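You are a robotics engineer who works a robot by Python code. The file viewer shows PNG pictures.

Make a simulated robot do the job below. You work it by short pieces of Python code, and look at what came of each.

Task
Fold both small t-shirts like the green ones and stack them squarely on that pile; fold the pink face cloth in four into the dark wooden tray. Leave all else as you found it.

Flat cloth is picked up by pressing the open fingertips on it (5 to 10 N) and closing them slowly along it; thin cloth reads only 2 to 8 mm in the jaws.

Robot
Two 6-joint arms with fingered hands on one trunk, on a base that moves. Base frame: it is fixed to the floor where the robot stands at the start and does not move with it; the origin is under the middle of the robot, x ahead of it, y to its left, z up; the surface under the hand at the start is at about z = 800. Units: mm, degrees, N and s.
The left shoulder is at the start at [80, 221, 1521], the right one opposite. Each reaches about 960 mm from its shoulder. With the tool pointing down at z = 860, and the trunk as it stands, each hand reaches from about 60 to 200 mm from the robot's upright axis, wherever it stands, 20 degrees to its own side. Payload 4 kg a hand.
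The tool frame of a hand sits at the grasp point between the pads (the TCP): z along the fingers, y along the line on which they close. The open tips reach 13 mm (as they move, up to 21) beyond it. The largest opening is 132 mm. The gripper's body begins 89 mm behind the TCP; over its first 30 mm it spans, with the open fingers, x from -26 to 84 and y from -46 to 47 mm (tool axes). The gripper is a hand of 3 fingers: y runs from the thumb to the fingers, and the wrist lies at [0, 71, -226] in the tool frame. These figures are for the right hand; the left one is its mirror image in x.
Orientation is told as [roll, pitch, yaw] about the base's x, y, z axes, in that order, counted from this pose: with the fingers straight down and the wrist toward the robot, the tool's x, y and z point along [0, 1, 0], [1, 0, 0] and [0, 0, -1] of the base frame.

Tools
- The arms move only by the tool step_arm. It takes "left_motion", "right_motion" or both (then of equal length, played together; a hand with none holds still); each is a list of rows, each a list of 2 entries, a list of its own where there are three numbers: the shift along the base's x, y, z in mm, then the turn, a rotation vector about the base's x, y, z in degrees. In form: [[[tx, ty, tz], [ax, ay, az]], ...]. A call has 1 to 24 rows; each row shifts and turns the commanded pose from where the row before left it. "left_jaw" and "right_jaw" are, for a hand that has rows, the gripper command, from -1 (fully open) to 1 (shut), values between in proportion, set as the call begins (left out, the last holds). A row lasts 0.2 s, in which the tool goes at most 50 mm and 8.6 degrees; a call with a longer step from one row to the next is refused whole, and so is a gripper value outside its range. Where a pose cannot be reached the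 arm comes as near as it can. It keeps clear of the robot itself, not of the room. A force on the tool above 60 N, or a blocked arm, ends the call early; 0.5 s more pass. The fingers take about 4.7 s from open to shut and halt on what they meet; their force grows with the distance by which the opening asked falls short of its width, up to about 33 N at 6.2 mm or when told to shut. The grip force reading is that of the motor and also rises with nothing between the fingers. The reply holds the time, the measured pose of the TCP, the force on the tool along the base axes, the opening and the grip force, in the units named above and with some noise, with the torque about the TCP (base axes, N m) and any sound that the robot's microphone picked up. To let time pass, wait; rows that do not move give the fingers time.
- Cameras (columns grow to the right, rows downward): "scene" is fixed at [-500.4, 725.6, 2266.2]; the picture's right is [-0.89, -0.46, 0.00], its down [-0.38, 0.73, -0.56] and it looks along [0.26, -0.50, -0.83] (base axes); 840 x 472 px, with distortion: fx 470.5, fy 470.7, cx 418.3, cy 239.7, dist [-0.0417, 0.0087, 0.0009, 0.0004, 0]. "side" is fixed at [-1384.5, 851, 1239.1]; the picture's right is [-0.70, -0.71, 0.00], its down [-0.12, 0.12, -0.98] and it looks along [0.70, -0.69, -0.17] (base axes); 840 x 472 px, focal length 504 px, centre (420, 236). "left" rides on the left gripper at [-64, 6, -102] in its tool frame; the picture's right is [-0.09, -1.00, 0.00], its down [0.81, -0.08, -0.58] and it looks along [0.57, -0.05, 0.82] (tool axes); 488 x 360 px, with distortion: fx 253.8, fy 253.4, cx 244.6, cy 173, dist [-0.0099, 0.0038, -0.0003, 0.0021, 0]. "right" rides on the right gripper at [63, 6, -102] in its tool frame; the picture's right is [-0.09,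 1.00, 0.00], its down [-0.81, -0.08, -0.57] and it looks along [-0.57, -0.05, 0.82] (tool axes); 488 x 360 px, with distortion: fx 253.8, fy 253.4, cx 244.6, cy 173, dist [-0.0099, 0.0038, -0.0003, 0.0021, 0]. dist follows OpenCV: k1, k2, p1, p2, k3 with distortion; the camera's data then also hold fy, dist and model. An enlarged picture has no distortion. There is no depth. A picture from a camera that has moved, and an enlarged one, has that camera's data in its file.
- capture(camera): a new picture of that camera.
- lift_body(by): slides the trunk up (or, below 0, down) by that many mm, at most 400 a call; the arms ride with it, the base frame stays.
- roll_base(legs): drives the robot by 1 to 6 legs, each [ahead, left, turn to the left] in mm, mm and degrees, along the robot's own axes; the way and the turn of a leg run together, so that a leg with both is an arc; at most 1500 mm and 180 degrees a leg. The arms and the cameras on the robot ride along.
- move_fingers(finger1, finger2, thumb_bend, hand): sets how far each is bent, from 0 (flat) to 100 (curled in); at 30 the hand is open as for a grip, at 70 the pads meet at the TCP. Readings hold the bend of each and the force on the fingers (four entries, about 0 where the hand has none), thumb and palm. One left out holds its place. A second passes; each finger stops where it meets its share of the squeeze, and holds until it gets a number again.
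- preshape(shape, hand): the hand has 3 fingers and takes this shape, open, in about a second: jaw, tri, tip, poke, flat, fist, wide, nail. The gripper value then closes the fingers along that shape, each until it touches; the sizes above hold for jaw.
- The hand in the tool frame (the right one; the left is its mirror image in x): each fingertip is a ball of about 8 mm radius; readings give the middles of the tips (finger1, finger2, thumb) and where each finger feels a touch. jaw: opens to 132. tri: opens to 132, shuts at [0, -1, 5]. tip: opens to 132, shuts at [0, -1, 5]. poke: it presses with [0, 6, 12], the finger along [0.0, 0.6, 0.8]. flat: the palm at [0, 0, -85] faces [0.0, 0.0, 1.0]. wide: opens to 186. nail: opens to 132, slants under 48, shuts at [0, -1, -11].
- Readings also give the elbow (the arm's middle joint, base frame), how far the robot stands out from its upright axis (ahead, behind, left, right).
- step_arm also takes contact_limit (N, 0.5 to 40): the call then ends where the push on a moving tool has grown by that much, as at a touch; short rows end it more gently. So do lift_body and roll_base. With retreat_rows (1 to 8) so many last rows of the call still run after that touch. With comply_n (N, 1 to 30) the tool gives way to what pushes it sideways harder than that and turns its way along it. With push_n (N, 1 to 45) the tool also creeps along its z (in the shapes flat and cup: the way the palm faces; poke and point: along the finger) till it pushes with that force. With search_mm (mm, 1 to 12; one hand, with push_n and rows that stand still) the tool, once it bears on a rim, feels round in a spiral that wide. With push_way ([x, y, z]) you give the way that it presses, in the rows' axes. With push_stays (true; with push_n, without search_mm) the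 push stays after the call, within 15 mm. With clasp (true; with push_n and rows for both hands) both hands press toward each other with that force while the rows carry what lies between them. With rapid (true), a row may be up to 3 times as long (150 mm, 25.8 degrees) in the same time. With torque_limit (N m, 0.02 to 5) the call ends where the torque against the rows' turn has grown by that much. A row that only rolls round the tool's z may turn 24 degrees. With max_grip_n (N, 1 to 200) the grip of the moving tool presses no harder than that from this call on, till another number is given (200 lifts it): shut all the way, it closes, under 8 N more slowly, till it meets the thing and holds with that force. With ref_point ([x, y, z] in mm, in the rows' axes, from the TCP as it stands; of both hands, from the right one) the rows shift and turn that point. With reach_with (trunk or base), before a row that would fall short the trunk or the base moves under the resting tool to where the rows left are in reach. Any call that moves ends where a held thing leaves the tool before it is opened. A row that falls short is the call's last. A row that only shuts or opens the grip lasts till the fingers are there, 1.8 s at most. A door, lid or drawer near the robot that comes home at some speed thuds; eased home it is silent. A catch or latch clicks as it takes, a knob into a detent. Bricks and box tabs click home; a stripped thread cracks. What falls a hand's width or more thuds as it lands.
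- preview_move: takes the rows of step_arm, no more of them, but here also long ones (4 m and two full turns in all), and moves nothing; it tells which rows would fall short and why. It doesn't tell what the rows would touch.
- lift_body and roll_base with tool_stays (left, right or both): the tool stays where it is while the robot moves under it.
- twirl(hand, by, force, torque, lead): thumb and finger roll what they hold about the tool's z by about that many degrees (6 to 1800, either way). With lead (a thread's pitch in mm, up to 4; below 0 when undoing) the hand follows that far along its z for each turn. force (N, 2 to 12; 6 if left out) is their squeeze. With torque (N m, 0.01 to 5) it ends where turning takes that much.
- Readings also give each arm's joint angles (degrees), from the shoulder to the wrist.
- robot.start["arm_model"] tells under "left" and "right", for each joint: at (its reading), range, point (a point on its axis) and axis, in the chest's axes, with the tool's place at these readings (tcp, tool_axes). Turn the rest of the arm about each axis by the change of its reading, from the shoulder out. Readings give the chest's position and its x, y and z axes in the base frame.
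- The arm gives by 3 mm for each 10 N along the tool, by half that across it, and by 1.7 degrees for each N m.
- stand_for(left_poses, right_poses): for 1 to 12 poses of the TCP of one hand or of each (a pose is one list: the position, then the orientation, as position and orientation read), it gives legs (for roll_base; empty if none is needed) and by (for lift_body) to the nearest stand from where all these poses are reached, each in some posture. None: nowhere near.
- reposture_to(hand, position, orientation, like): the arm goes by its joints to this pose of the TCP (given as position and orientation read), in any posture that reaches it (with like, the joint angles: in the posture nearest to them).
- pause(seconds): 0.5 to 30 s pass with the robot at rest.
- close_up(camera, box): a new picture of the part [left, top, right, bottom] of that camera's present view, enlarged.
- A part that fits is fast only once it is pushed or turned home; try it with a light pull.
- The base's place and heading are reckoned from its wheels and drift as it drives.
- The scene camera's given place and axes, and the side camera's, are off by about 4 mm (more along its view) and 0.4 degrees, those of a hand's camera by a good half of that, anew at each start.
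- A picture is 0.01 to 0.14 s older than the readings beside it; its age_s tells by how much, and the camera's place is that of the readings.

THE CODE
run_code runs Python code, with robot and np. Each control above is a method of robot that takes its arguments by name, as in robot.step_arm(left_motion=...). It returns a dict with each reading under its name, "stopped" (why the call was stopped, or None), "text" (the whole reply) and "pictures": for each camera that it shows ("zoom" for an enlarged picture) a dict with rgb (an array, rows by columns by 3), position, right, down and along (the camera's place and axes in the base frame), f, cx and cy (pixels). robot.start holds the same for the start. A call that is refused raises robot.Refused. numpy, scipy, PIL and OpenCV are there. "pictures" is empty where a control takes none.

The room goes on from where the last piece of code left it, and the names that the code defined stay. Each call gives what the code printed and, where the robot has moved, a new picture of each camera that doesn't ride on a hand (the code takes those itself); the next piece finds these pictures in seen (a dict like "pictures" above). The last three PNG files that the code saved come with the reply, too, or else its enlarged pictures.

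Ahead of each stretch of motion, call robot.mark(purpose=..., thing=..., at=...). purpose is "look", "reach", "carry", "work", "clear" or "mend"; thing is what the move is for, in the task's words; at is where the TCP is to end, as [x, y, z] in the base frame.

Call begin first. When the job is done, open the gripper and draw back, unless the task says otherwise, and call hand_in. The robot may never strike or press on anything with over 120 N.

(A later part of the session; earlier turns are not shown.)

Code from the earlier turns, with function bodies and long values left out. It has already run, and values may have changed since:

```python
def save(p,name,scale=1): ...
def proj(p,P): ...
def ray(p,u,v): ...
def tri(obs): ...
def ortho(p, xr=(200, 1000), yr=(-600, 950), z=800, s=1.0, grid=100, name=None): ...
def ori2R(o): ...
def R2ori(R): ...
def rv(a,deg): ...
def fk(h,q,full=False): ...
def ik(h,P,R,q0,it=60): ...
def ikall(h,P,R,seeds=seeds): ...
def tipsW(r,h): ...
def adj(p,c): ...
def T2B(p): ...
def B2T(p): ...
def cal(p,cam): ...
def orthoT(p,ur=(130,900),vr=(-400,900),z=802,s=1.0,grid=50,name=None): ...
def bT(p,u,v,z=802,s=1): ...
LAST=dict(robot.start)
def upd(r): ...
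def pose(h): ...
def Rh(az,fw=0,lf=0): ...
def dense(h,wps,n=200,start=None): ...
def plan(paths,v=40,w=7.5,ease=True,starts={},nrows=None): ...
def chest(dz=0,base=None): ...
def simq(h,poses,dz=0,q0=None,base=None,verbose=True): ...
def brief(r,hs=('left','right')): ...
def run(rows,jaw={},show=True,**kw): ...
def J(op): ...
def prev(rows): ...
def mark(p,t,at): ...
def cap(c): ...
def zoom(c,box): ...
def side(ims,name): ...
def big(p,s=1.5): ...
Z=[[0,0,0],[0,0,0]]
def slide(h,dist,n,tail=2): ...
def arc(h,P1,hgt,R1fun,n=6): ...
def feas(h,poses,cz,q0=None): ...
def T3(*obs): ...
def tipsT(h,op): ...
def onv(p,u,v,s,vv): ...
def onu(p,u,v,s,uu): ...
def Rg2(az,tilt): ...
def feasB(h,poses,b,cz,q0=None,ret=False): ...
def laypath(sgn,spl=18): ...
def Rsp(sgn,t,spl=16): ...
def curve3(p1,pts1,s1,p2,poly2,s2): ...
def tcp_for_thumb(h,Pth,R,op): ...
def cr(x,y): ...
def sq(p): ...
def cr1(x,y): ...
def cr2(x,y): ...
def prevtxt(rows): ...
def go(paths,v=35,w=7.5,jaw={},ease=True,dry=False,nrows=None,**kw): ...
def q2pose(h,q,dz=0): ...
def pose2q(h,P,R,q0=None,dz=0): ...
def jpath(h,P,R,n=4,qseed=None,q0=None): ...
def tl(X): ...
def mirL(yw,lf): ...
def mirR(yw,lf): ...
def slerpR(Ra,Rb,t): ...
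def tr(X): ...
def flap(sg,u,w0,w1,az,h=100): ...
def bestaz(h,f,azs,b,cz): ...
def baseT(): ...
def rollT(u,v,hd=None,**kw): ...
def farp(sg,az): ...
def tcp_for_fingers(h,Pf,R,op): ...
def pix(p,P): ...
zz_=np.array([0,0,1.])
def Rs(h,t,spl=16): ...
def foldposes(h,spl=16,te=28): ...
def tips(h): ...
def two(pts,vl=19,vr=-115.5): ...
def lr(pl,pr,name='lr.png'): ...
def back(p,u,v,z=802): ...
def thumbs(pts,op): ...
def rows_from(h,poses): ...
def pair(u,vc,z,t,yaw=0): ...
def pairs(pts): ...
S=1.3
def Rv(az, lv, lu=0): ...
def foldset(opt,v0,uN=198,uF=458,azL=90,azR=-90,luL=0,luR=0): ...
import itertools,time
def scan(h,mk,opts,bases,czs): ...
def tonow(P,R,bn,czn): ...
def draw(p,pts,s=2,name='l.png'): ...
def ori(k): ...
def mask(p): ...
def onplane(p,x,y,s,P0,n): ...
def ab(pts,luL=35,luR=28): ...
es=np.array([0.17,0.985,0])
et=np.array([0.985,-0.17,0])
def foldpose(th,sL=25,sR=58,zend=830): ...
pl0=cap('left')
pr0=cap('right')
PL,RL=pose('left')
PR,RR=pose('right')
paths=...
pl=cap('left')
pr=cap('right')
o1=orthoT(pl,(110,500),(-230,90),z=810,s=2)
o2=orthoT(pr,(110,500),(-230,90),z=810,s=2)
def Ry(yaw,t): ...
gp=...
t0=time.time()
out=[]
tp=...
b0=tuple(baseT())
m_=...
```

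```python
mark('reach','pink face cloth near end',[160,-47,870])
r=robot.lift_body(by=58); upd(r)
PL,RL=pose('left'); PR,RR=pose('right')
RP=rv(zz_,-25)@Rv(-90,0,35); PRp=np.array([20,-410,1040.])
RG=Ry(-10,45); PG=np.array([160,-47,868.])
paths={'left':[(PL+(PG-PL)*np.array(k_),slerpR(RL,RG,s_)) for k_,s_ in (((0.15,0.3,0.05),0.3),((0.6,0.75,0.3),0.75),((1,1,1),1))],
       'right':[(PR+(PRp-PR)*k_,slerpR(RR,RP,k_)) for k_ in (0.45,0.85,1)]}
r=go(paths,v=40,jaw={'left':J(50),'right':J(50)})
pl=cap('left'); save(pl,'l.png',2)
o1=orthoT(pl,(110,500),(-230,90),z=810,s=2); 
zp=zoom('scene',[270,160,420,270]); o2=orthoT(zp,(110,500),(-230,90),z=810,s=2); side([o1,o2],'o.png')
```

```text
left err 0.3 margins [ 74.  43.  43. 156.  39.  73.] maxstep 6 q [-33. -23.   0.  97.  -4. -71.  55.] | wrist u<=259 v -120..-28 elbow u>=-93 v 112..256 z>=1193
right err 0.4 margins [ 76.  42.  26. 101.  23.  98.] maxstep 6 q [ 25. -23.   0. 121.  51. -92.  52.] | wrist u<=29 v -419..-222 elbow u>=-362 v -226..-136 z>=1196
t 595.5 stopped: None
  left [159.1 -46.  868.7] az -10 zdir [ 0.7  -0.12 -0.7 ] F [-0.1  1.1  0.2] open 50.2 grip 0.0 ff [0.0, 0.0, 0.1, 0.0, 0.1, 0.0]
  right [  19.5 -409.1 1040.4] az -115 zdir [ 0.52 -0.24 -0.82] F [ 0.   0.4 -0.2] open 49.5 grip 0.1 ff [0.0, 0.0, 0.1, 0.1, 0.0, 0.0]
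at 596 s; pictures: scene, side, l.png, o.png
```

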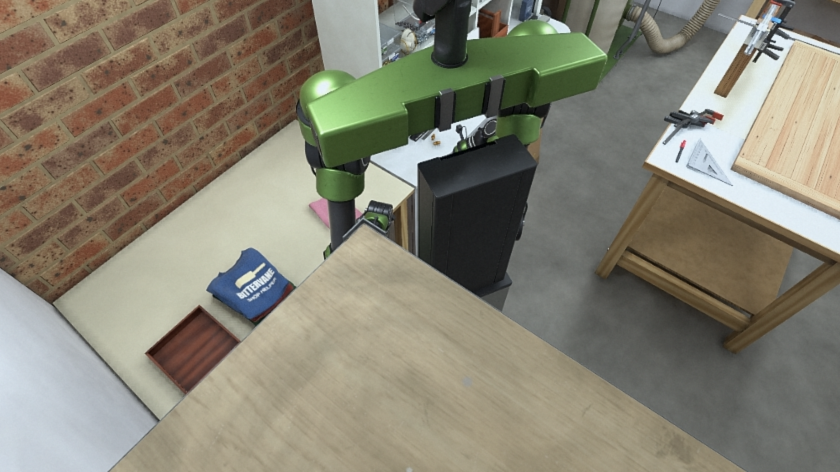

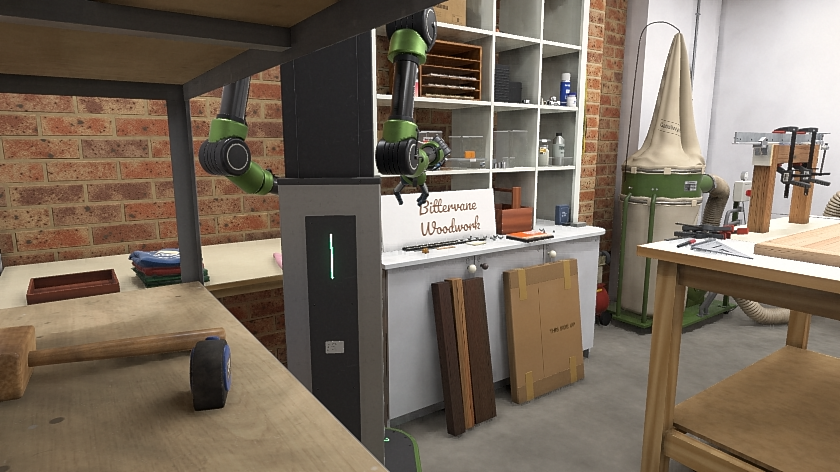

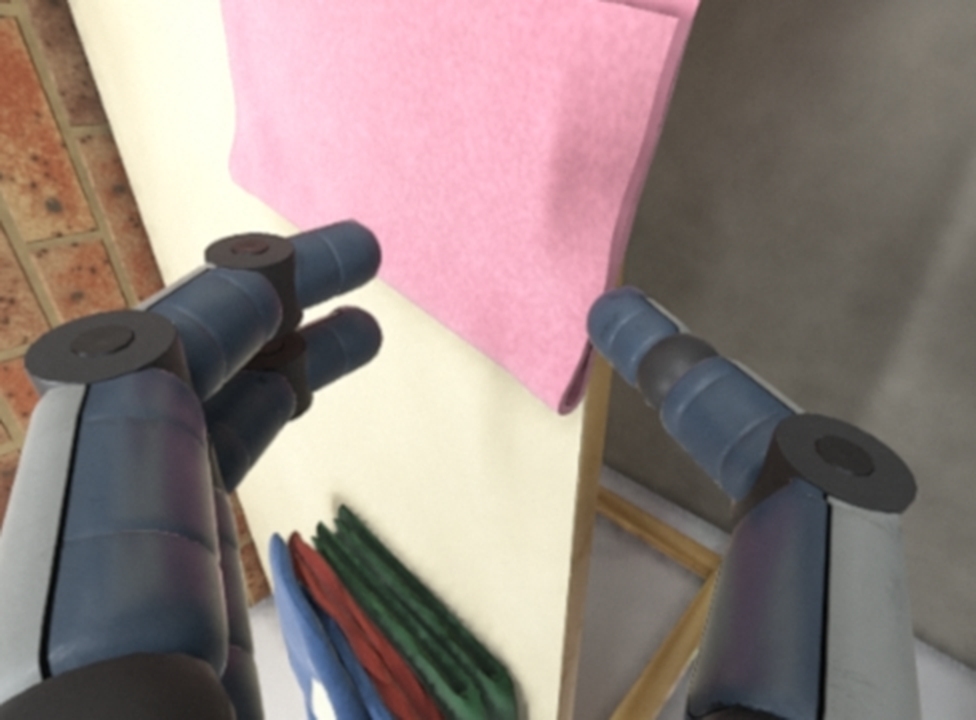

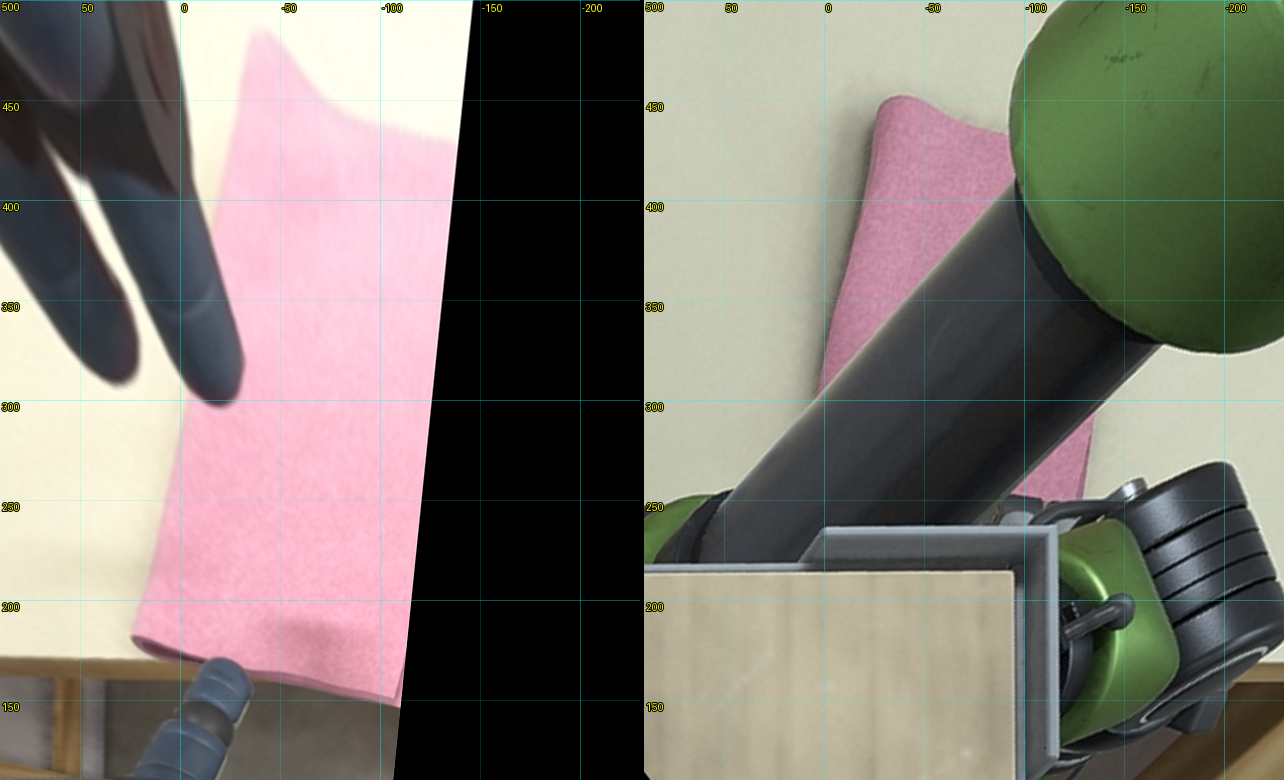

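```python
YG=-11
RG=Ry(YG,42); FG=np.array([188,-50,815.])
PG=tcp_for_fingers('left',FG,RG,50); print(np.round([PG+RG@k for k in tipsT('left',50)]).tolist())
r=go({'left':[(PG+[-2,0,25],RG),(PG,RG)]},v=16)
r=run({'left':[Z]*4},push_n=2.5,push_way=[0,0,-1])
print(tips('left').tolist())
dL=T2B(-et*17/5).tolist()
r=run({'left':[[dL,[0,0,0]]]*5+[Z]},push_n=2.5,push_way=[0,0,-1])
print(tips('left').tolist())
pl=cap('left'); save(pl,'l.png',2)
```

```text
[[190.0, -38.0, 815.0], [186.0, -62.0, 815.0], [139.0, -40.0, 771.0]]
left err 0.4 margins [ 74.  43.  52. 160.  45. 117.] maxstep 4 q [-30. -18.   0.  80.  -2. -62.  50.] | wrist u<=64 v -27..-25 elbow u>=-88 v 223..254 z>=1201
t 597.9 stopped: None
  left [160.8 -45.4 796.5] az -11 zdir [ 0.66 -0.13 -0.74] F [-0.4  0.9  1.4] open 50.7 grip 0.0 ff [0.0, 0.0, 0.1, 0.0, 0.1, 0.1]
t 599.0 stopped: None
  left [160.7 -45.4 796.2] az -11 zdir [ 0.66 -0.13 -0.74] F [-0.9  1.1  1.6] open 50.9 grip 0.1 ff [0.0, 0.0, 0.1, 0.0, 0.0, 0.0]
[[186.3, -63.1, 814.1], [189.7, -39.0, 815.6], [138.8, -41.1, 770.6]]
t 600.9 stopped: None
  left [144.1 -42.1 795.7] az -11 zdir [ 0.66 -0.13 -0.74] F [0.4 0.1 2. ] open 50.4 grip 0.1 ff [0.0, 0.0, 0.0, 0.0, 0.0, 0.0]
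[[169.7, -59.9, 813.6], [173.1, -35.8, 815.1], [122.2, -37.8, 770.1]]
at 601 s; pictures: scene, side, l.png
```

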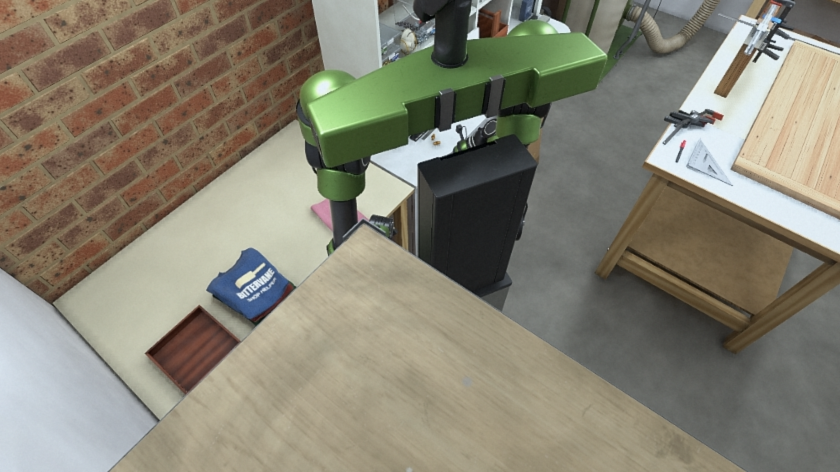

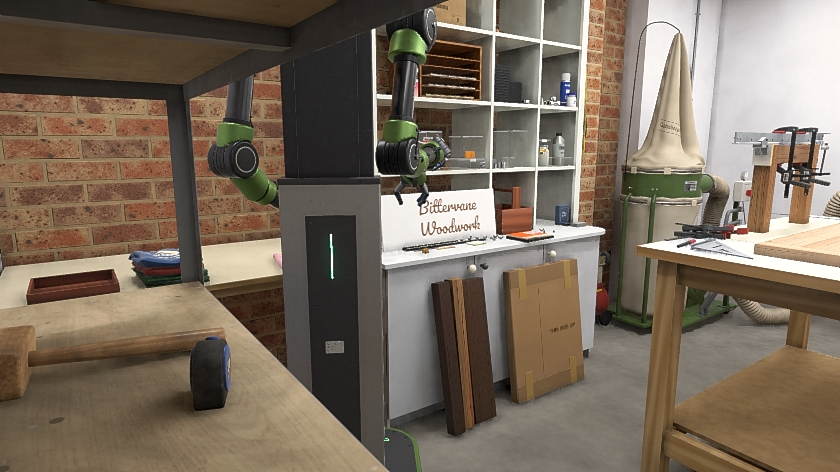

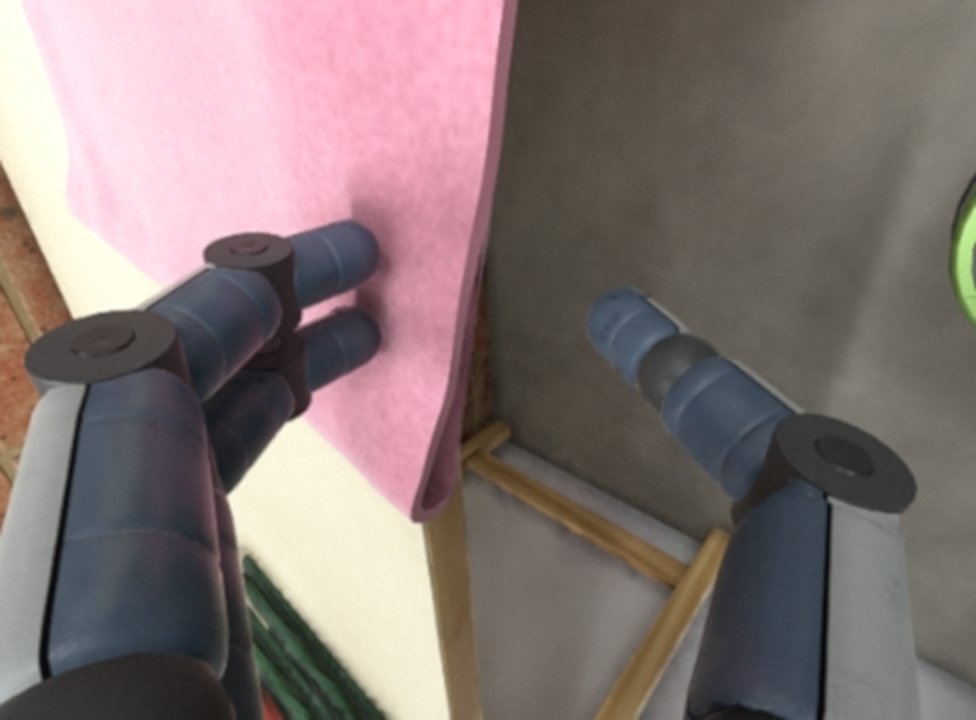

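```python
h='left'; F0=tips(h)[:2].mean(0); F1=F0-et*5; F1[2]=816.5
ps=[]
for i in range(1,10):
    op_=max(50.4-5.6*i,1); k=min(i/6,1); R_=Ry(YG,42+20*k)
    ps.append((tcp_for_fingers(h,F0+(F1-F0)*min(i/4,1),R_,op_),R_))
r=run({h:rows_from(h,ps)+[Z]*4},jaw={'left':1})
print(tips('left').tolist())
pl=cap('left'); save(pl,'l.png',2)
zp=zoom('scene',[270,160,420,270]); o2=orthoT(zp,(110,500),(-230,90),z=810,s=2,name='os.png')
print(np.round(onv(pl,70,205,2,-25)))
```

```text
t 603.9 stopped: None
  left [158.6 -45.8 811.2] az -10 zdir [ 0.87 -0.17 -0.47] F [-1.9  1.2  0.6] open 0.0 grip 33.1 ff [0.0, 0.1, 0.0, 0.0, 0.1, 0.0]
[[164.5, -59.3, 813.9], [168.8, -35.7, 813.3], [158.6, -45.5, 802.9]]
[534. -25. 953.]
at 604 s; pictures: scene, side, l.png, os.png
```

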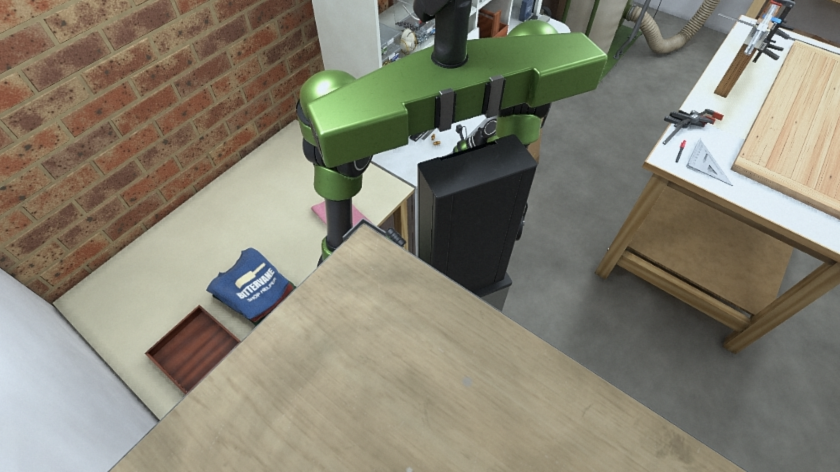

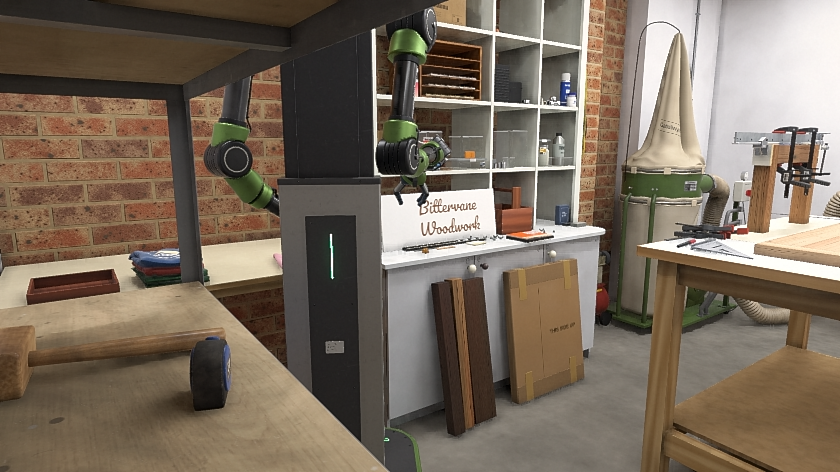

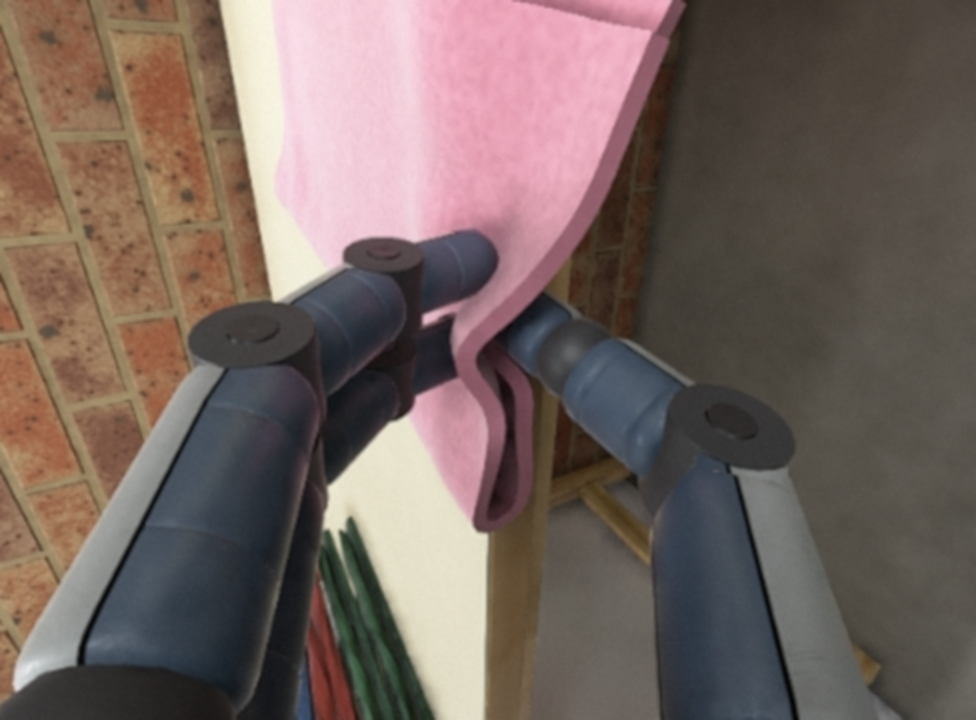

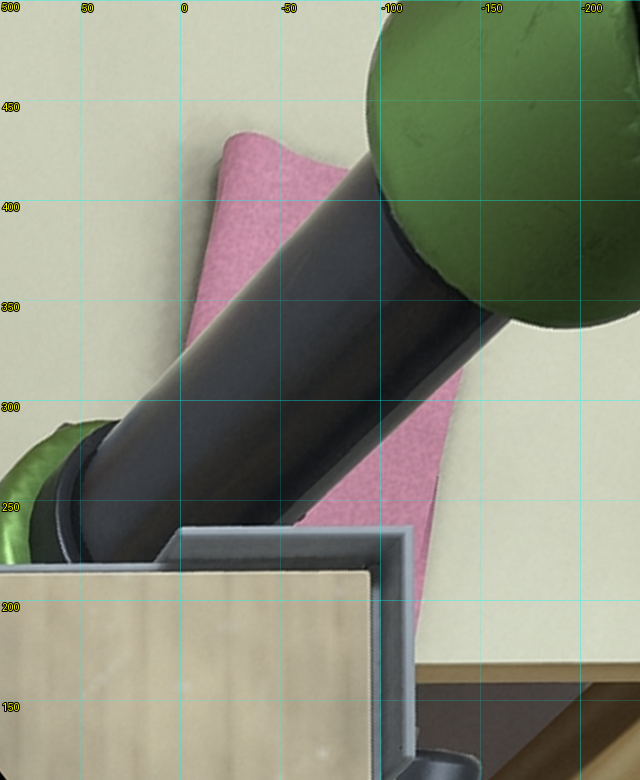

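```python
mark('carry','pink face cloth to the tray',[385,628,1090])
paths={'left':[(np.array([165,-47,845.]),Ry(YG,62)),(np.array([215,-56,950.]),Ry(YG,62)),(np.array([290,-72,1045.]),Ry(-14,62)),(np.array([345,-100,1110.]),Ry(-22,65))]}
r=go(paths,v=26)
pl=cap('left'); save(pl,'l.png',2)
zp=zoom('scene',[270,130,420,260]); save(zp,'zp.png')
pr=cap('right'); save(pr,'r.png',2)
```

```text
left err 0.3 margins [ 60.  40.  26. 138.  30.  90.] maxstep 6 q [-10. -12.   0. 121.  -8. -85.  18.] | wrist u<=183 v -34..-13 elbow u>=-107 v 183..273 z>=1196
t 607.9 stopped: None
  left [ 345.8  -99.8 1110.1] az -22 zdir [ 0.84 -0.34 -0.42] F [-1.5  0.8 -1.7] open 0.0 grip 32.9 ff [0.0, 0.0, 0.0, 0.0, 0.0, 0.0]
at 609 s; pictures: scene, side, l.png, zp.png, r.png
```

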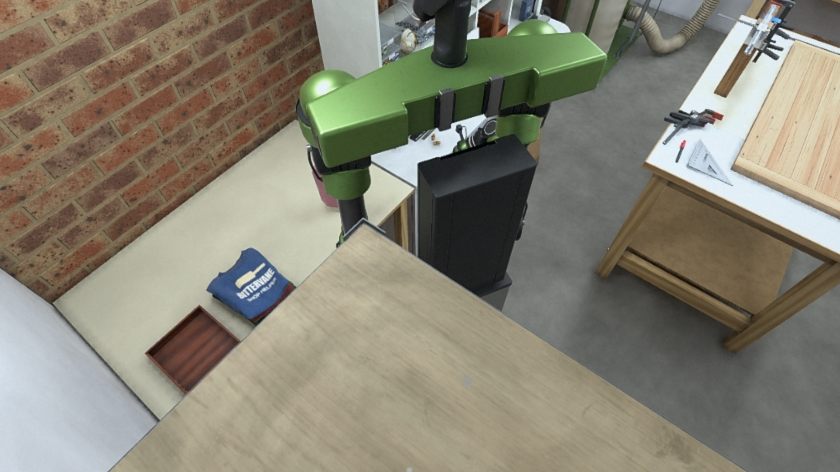

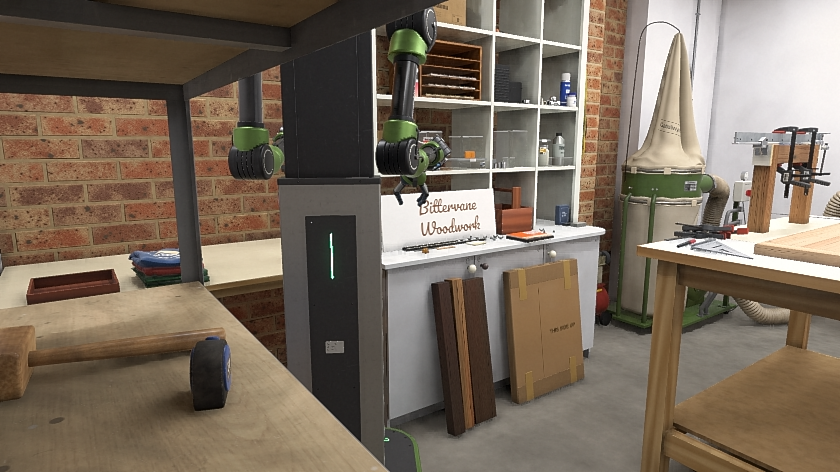

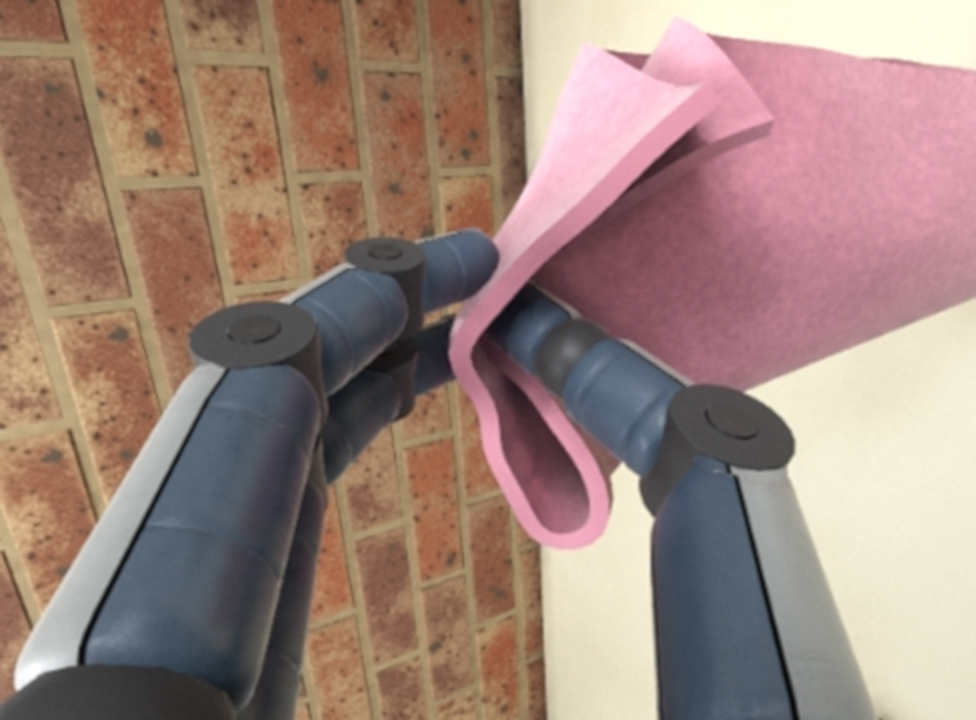

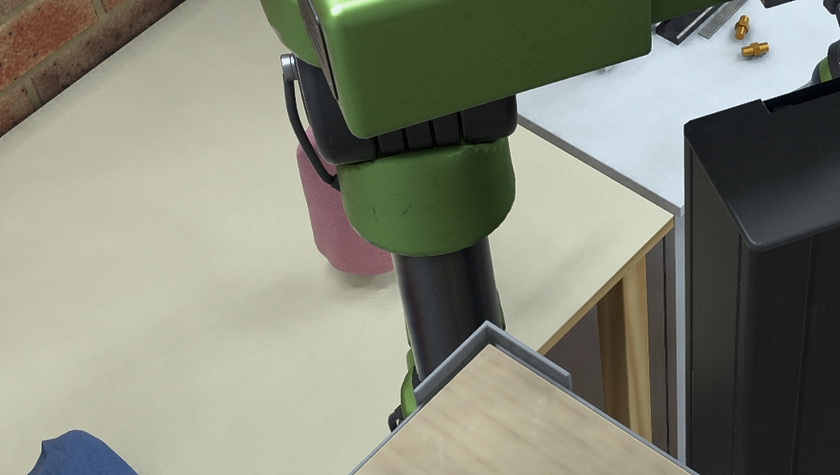

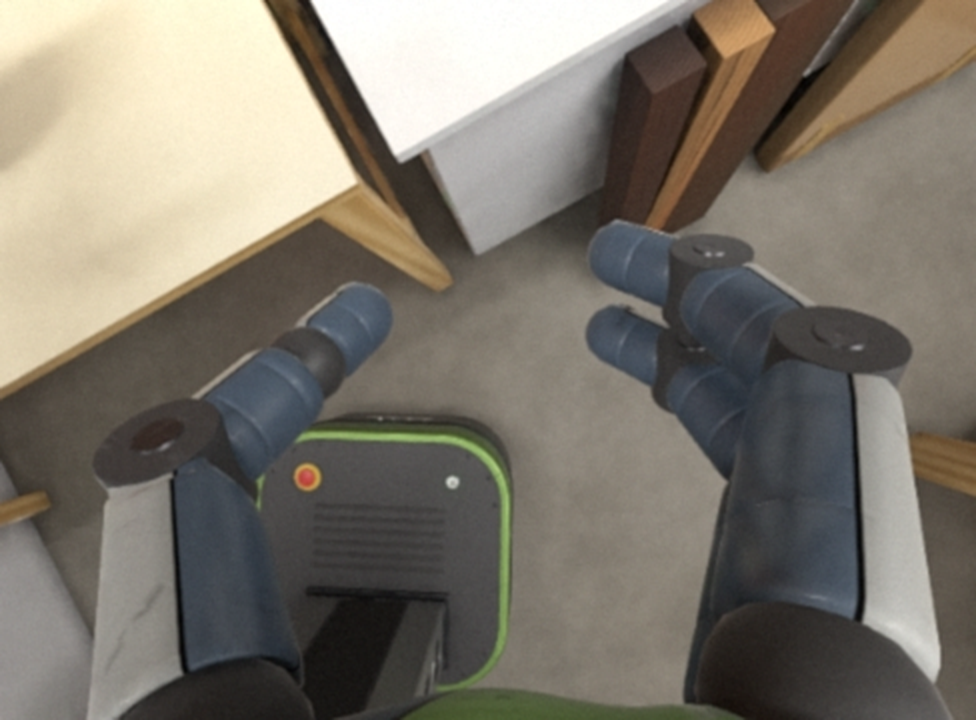

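```python
b0=baseT()
def rel(P_): return (rv(zz_,-b0[2])@(np.array([P_[0]-b0[0],P_[1]-b0[1],0])))[:2].round()
for z_ in (230,280,330):
    print(z_,[tuple(rel(bT(pr,x_,y_,z_,2))) for x_,y_ in ((380,424),(470,436),(500,465),(510,520),(505,650),(480,680),(300,435),(262,490))])
zd=zoom('side',[150,250,450,472]); save(zd,'zd.png',1.3)
print('leg',bT(pr,445,288,0,2))
```

```text
230 [(np.float64(247.0), np.float64(8.0)), (np.float64(229.0), np.float64(-160.0)), (np.float64(178.0), np.float64(-217.0)), (np.float64(77.0), np.float64(-237.0)), (np.float64(-165.0), np.float64(-232.0)), (np.float64(-224.0), np.float64(-187.0)), (np.float64(221.0), np.float64(160.0)), (np.float64(114.0), np.float64(233.0))]
280 [(np.float64(255.0), np.float64(-6.0)), (np.float64(239.0), np.float64(-165.0)), (np.float64(190.0), np.float64(-218.0)), (np.float64(94.0), np.float64(-237.0)), (np.float64(-135.0), np.float64(-233.0)), (np.float64(-190.0), np.float64(-190.0)), (np.float64(231.0), np.float64(139.0)), (np.float64(130.0), np.float64(207.0))]
330 [(np.float64(264.0), np.float64(-19.0)), (np.float64(248.0), np.float64(-169.0)), (np.float64(202.0), np.float64(-220.0)), (np.float64(112.0), np.float64(-238.0)), (np.float64(-104.0), np.float64(-233.0)), (np.float64(-156.0), np.float64(-193.0)), (np.float64(241.0), np.float64(117.0)), (np.float64(146.0), np.float64(181.0))]
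leg [ 200.5 -327.9    0. ]
at 611 s; pictures: zd.png
```

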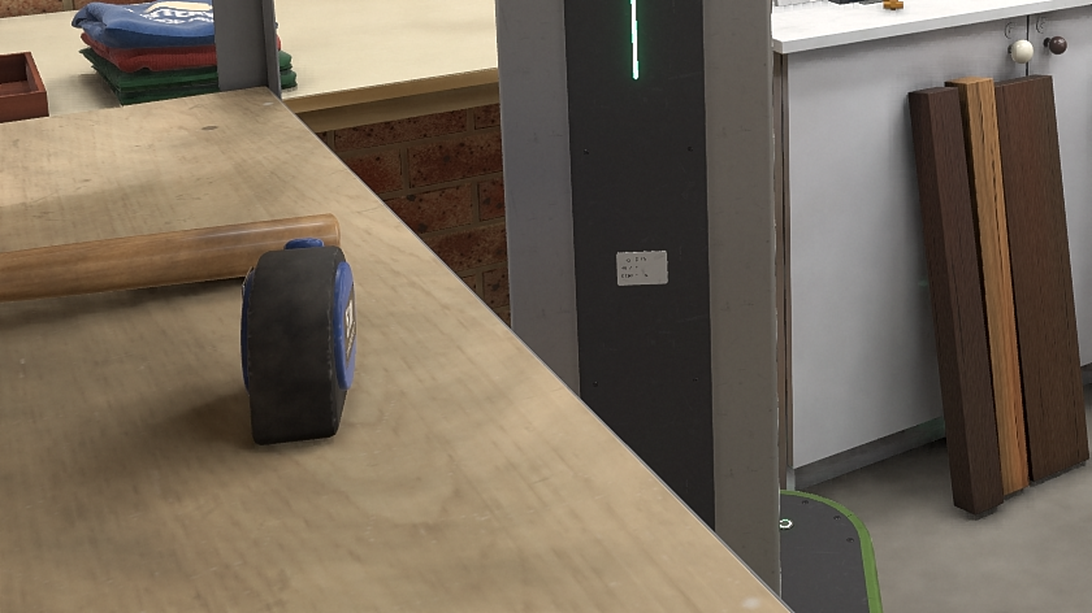

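```python
bn=(0,220,45); czn=LAST['chest position'][2]
for u_,z_,t_ in ((405,1215,72),(420,1215,72),(420,1205,68)):
    print(feasB('left',[(np.array([u_,628,z_],float),Ry(0,t_))],bn,czn,ret=True))
TL=tonow([415,628,1215],Ry(0,72),bn,czn); print(np.round(TL[0]))
PL,RL=pose('left')
paths={'left':[(PL+(TL[0]-PL)*np.array([0.3,0.45,0.7])+[12,0,0],slerpR(RL,TL[1],0.45)),TL]}
go(paths,v=26,dry=True)
zd=zoom('side',[120,235,220,295]); print(onv(zd,330,120,1,365),onv(zd,400,112,1,365)); save(zd,'zd.png')
```

```text
(np.float64(20.248015883910938), (array([-13.,   3.,   0., 120.,  16., -95., -27.]), array([ -49.,  465., 1198.]), array([ -49.,  465., 1198.])))
(np.float64(20.89463664559095), (array([-14.,   5.,   0., 117.,  16., -94., -26.]), array([ -38.,  470., 1200.]), array([ -38.,  470., 1200.])))
(np.float64(17.22419455007345), (array([-15.,   6.,   0., 116.,  14., -98., -25.]), array([ -29.,  474., 1202.]), array([ -29.,  474., 1202.])))
[ 285. -296. 1215.]
left err 0.3 margins [ 93.  54.  23. 148.  21. 146.] maxstep 5 q [-14.   5.   0. 117.  16. -94. -26.] | wrist u<=236 v -108..-35 elbow u>=-68 v 105..180 z>=1193
ok 11 rows
[547.3 365.  860.5] [312.8 365.  904.1]
at 611 s; pictures: scene, side, zd.png
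```

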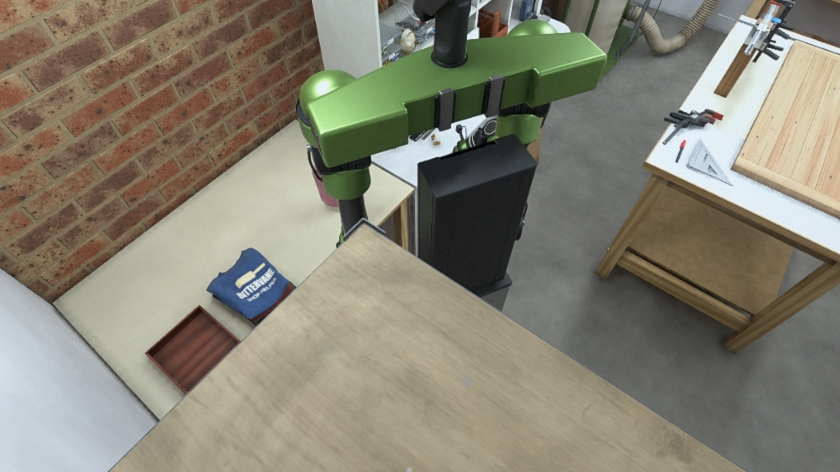

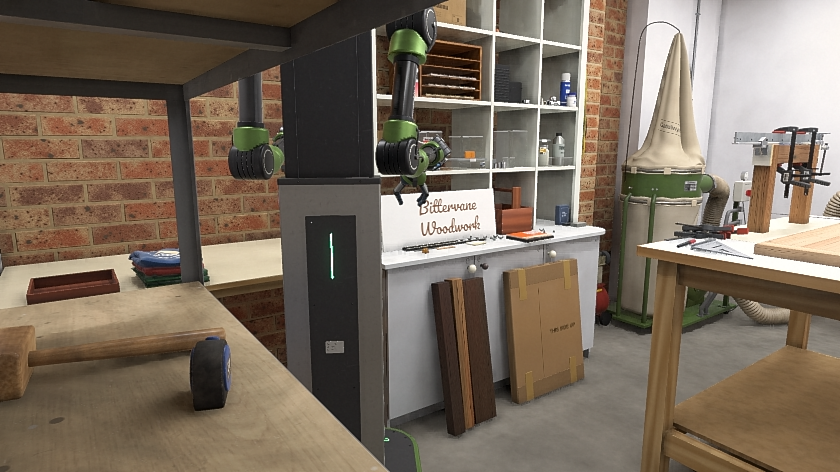

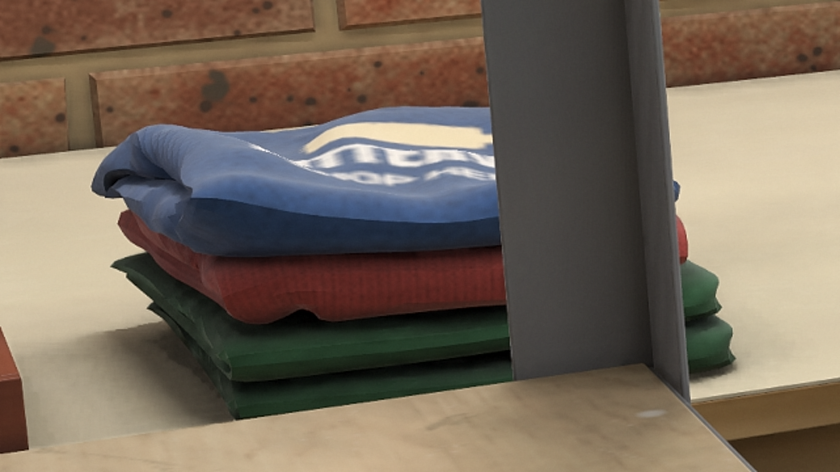

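```python
r=go(paths,v=26)
r=rollT(*bn)
time.sleep(1.0)
pl=cap('left'); save(pl,'l.png',2)
zd=zoom('side',[5,130,165,315]); save(zd,'zd.png',1.3)
zp=zoom('scene',[90,220,290,400]); save(zp,'zp.png',1.3)
```

```text
left err 0.3 margins [ 93.  54.  23. 148.  21. 146.] maxstep 5 q [-14.   5.   0. 117.  16. -94. -26.] | wrist u<=236 v -108..-35 elbow u>=-68 v 105..180 z>=1193
t 614.1 stopped: None
  left [ 284.5 -295.2 1215.1] az -76 zdir [ 0.24 -0.92 -0.31] F [-1.3  1.7 -2.8] open 0.0 grip 32.6 ff [0.0, 0.0, 0.0, 0.0, 0.1, 0.1]
t 618.3 stopped: None
  left [ 422.3  619.1 1214.8] az -1 zdir [ 0.95 -0.02 -0.31] F [-1.6 -0.5 -2.8] open 0.0 grip 33.0 ff [0.1, 0.1, 0.1, 0.0, 0.0, 0.1]
  right [ 462.5  334.1 1039.7] az -40 zdir [ 0.37  0.44 -0.82] F [-0.7  0.1  0. ] open 49.5 grip 0.0 ff [0.0, 0.1, 0.1, 0.0, 0.0, 0.1]
  ! cut short: leg 1
base [  1.  215.5  44.4] chest z 1570.1
at 620 s; pictures: scene, side, l.png, zd.png, zp.png
```

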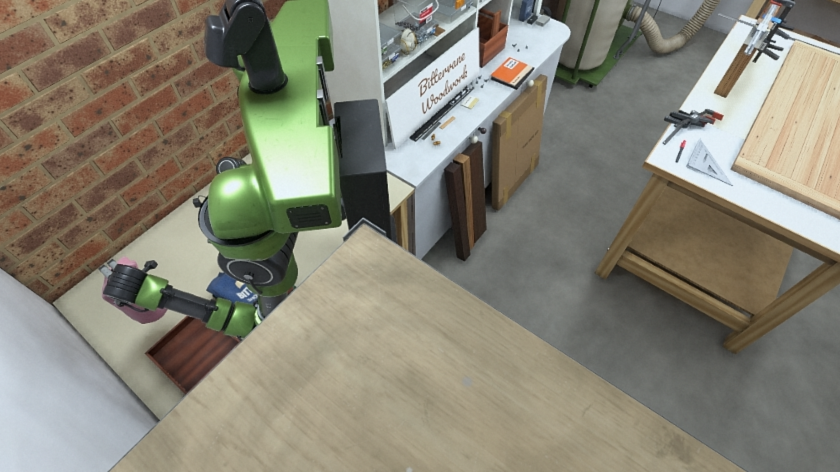

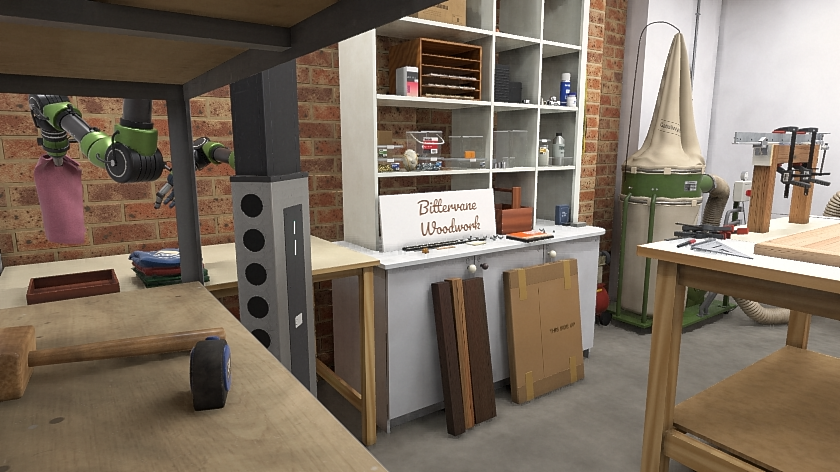

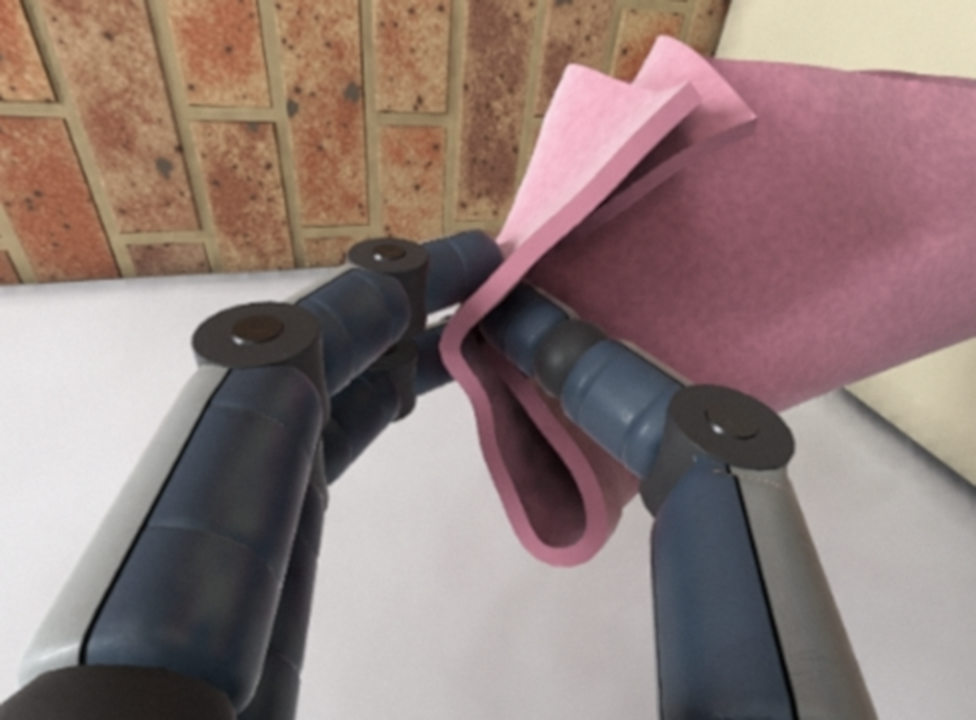

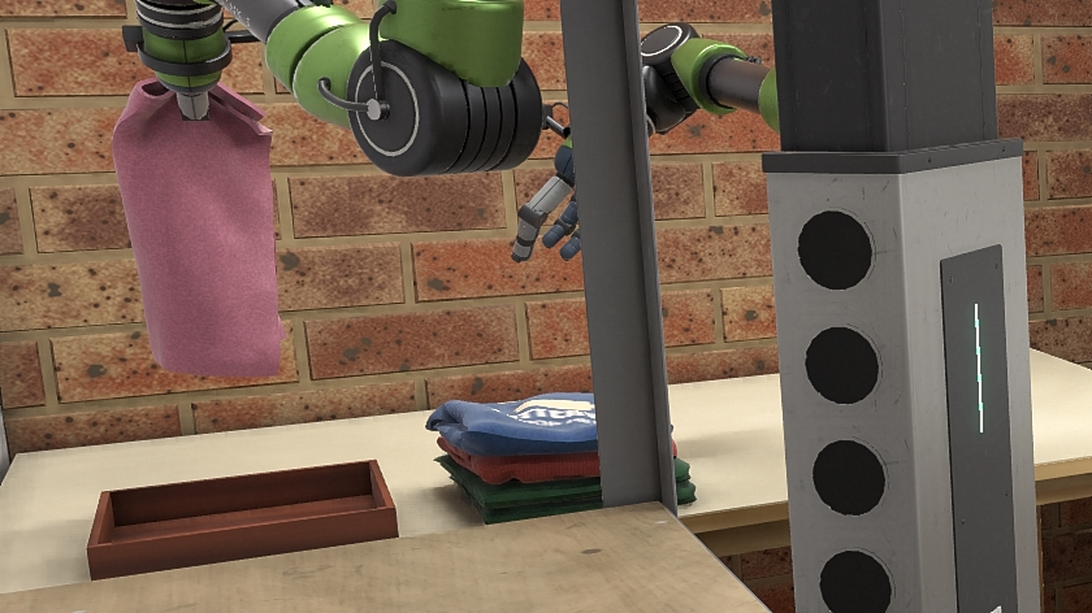

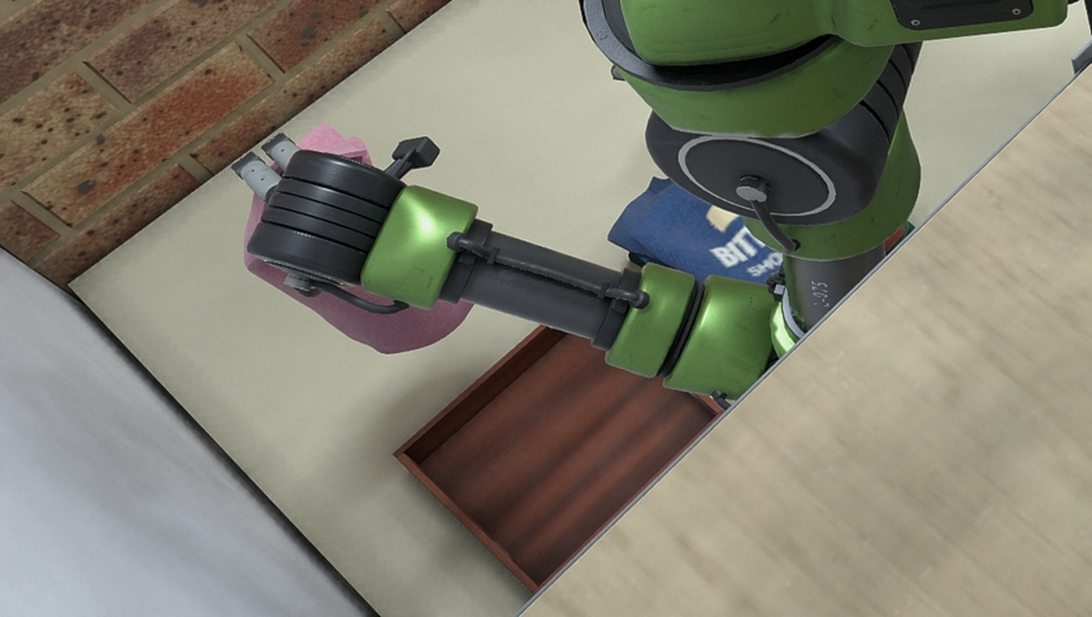

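```python
print('\n'.join(l for l in r['text'].split('\n') if not l.startswith(('left_','right_'))))
print('bottom L',T3((zd,165,369,S),(zp,387,353,S)))
print('bottom R',onu(zd,279,374,S,420),onu(zd,279,374,S,400), bT(zp,472,308,950,S))
for x_,y_ in ((350,335),(387,353),(415,348),(445,336),(472,308)): print(bT(zp,x_,y_,953,S))
print('tray',bT(zp,394,454,839,S),T3((zd,103,491,S),(zp,394,454,S)),bT(zd,375,460,839,S),bT(zd,87,547,839,S),bT(zd,396,505,839,S))
```

```text
time_s: 618.3
trunk travel left (down, up): [-823.0, 17.0]
robot x, y, heading: [38.4, 212.1, 34.4]
stands out: [610.0, 290.0, 310.0, 390.0]
chest position: [40.0, 212.8, 1570.1]
chest axes: [[0.8258, 0.564, -0.0018], [-0.564, 0.8258, -0.0001], [0.0015, 0.0011, 1.0]]
stops so far: 1
cut short: leg 1
bottom L (array([422. , 678.3, 948.2]), [[1.1, -0.0], [-0.9, 0.7]])
bottom R [420.  591.  933.9] [400.  591.1 937.1] [398.2 603.  950. ]
[460.4 687.2 953. ]
[418.3 676.9 953. ]
[402.6 658.6 953. ]
[391.3 634.9 953. ]
[395.9 603.1 953. ]
tray [412.3 737.  839. ] (array([411.1, 737.1, 840.7]), [[0.1, 0.1], [-0.2, 0.1]]) [414.8 520.  839. ] [200.8 737.5 839. ] [206.  516.1 839. ]
at 620 s; pictures: none, as the robot has not moved
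```

```python
mark('work','pink face cloth, second fold in the tray',[352,628,842])
VT=628
def one(pts): return {'left':[(np.array([p[0],p[3] if len(p)>3 else VT,p[1]],float),Ry(0,p[2])) for p in pts]}
paths=one([(468,1165,68,622),(478,1104,64,624),(440,1078,62,626),(370,1040,60),(300,992,58),(240,948,56)])
r=go(paths,v=20)
pl=cap('left'); save(pl,'l.png',2)
zd=zoom('side',[5,200,145,315]); save(zd,'zd.png',1.3)
zp=zoom('scene',[120,280,270,400]); o=orthoT(zp,(180,520),(480,780),z=830,s=2.4,name='os.png')
```

```text
left err 0.5 margins [ 89.  51.  32. 148.  21. 123.] maxstep 4 q [  2. -15.   0. 100.  12. -75. -49.] | wrist u<=305 v 621..628 elbow u>=-139 v 382..474 z>=1193
t 624.7 stopped: None
  left [239.1 627.3 948.6] az -0 zdir [ 0.83  0.   -0.56] F [-1.4 -0.7 -1.7] open 0.0 grip 33.0 ff [0.1, 0.0, 0.0, 0.1, 0.0, 0.1]
at 625 s; pictures: scene, side, l.png, zd.png, os.png
```

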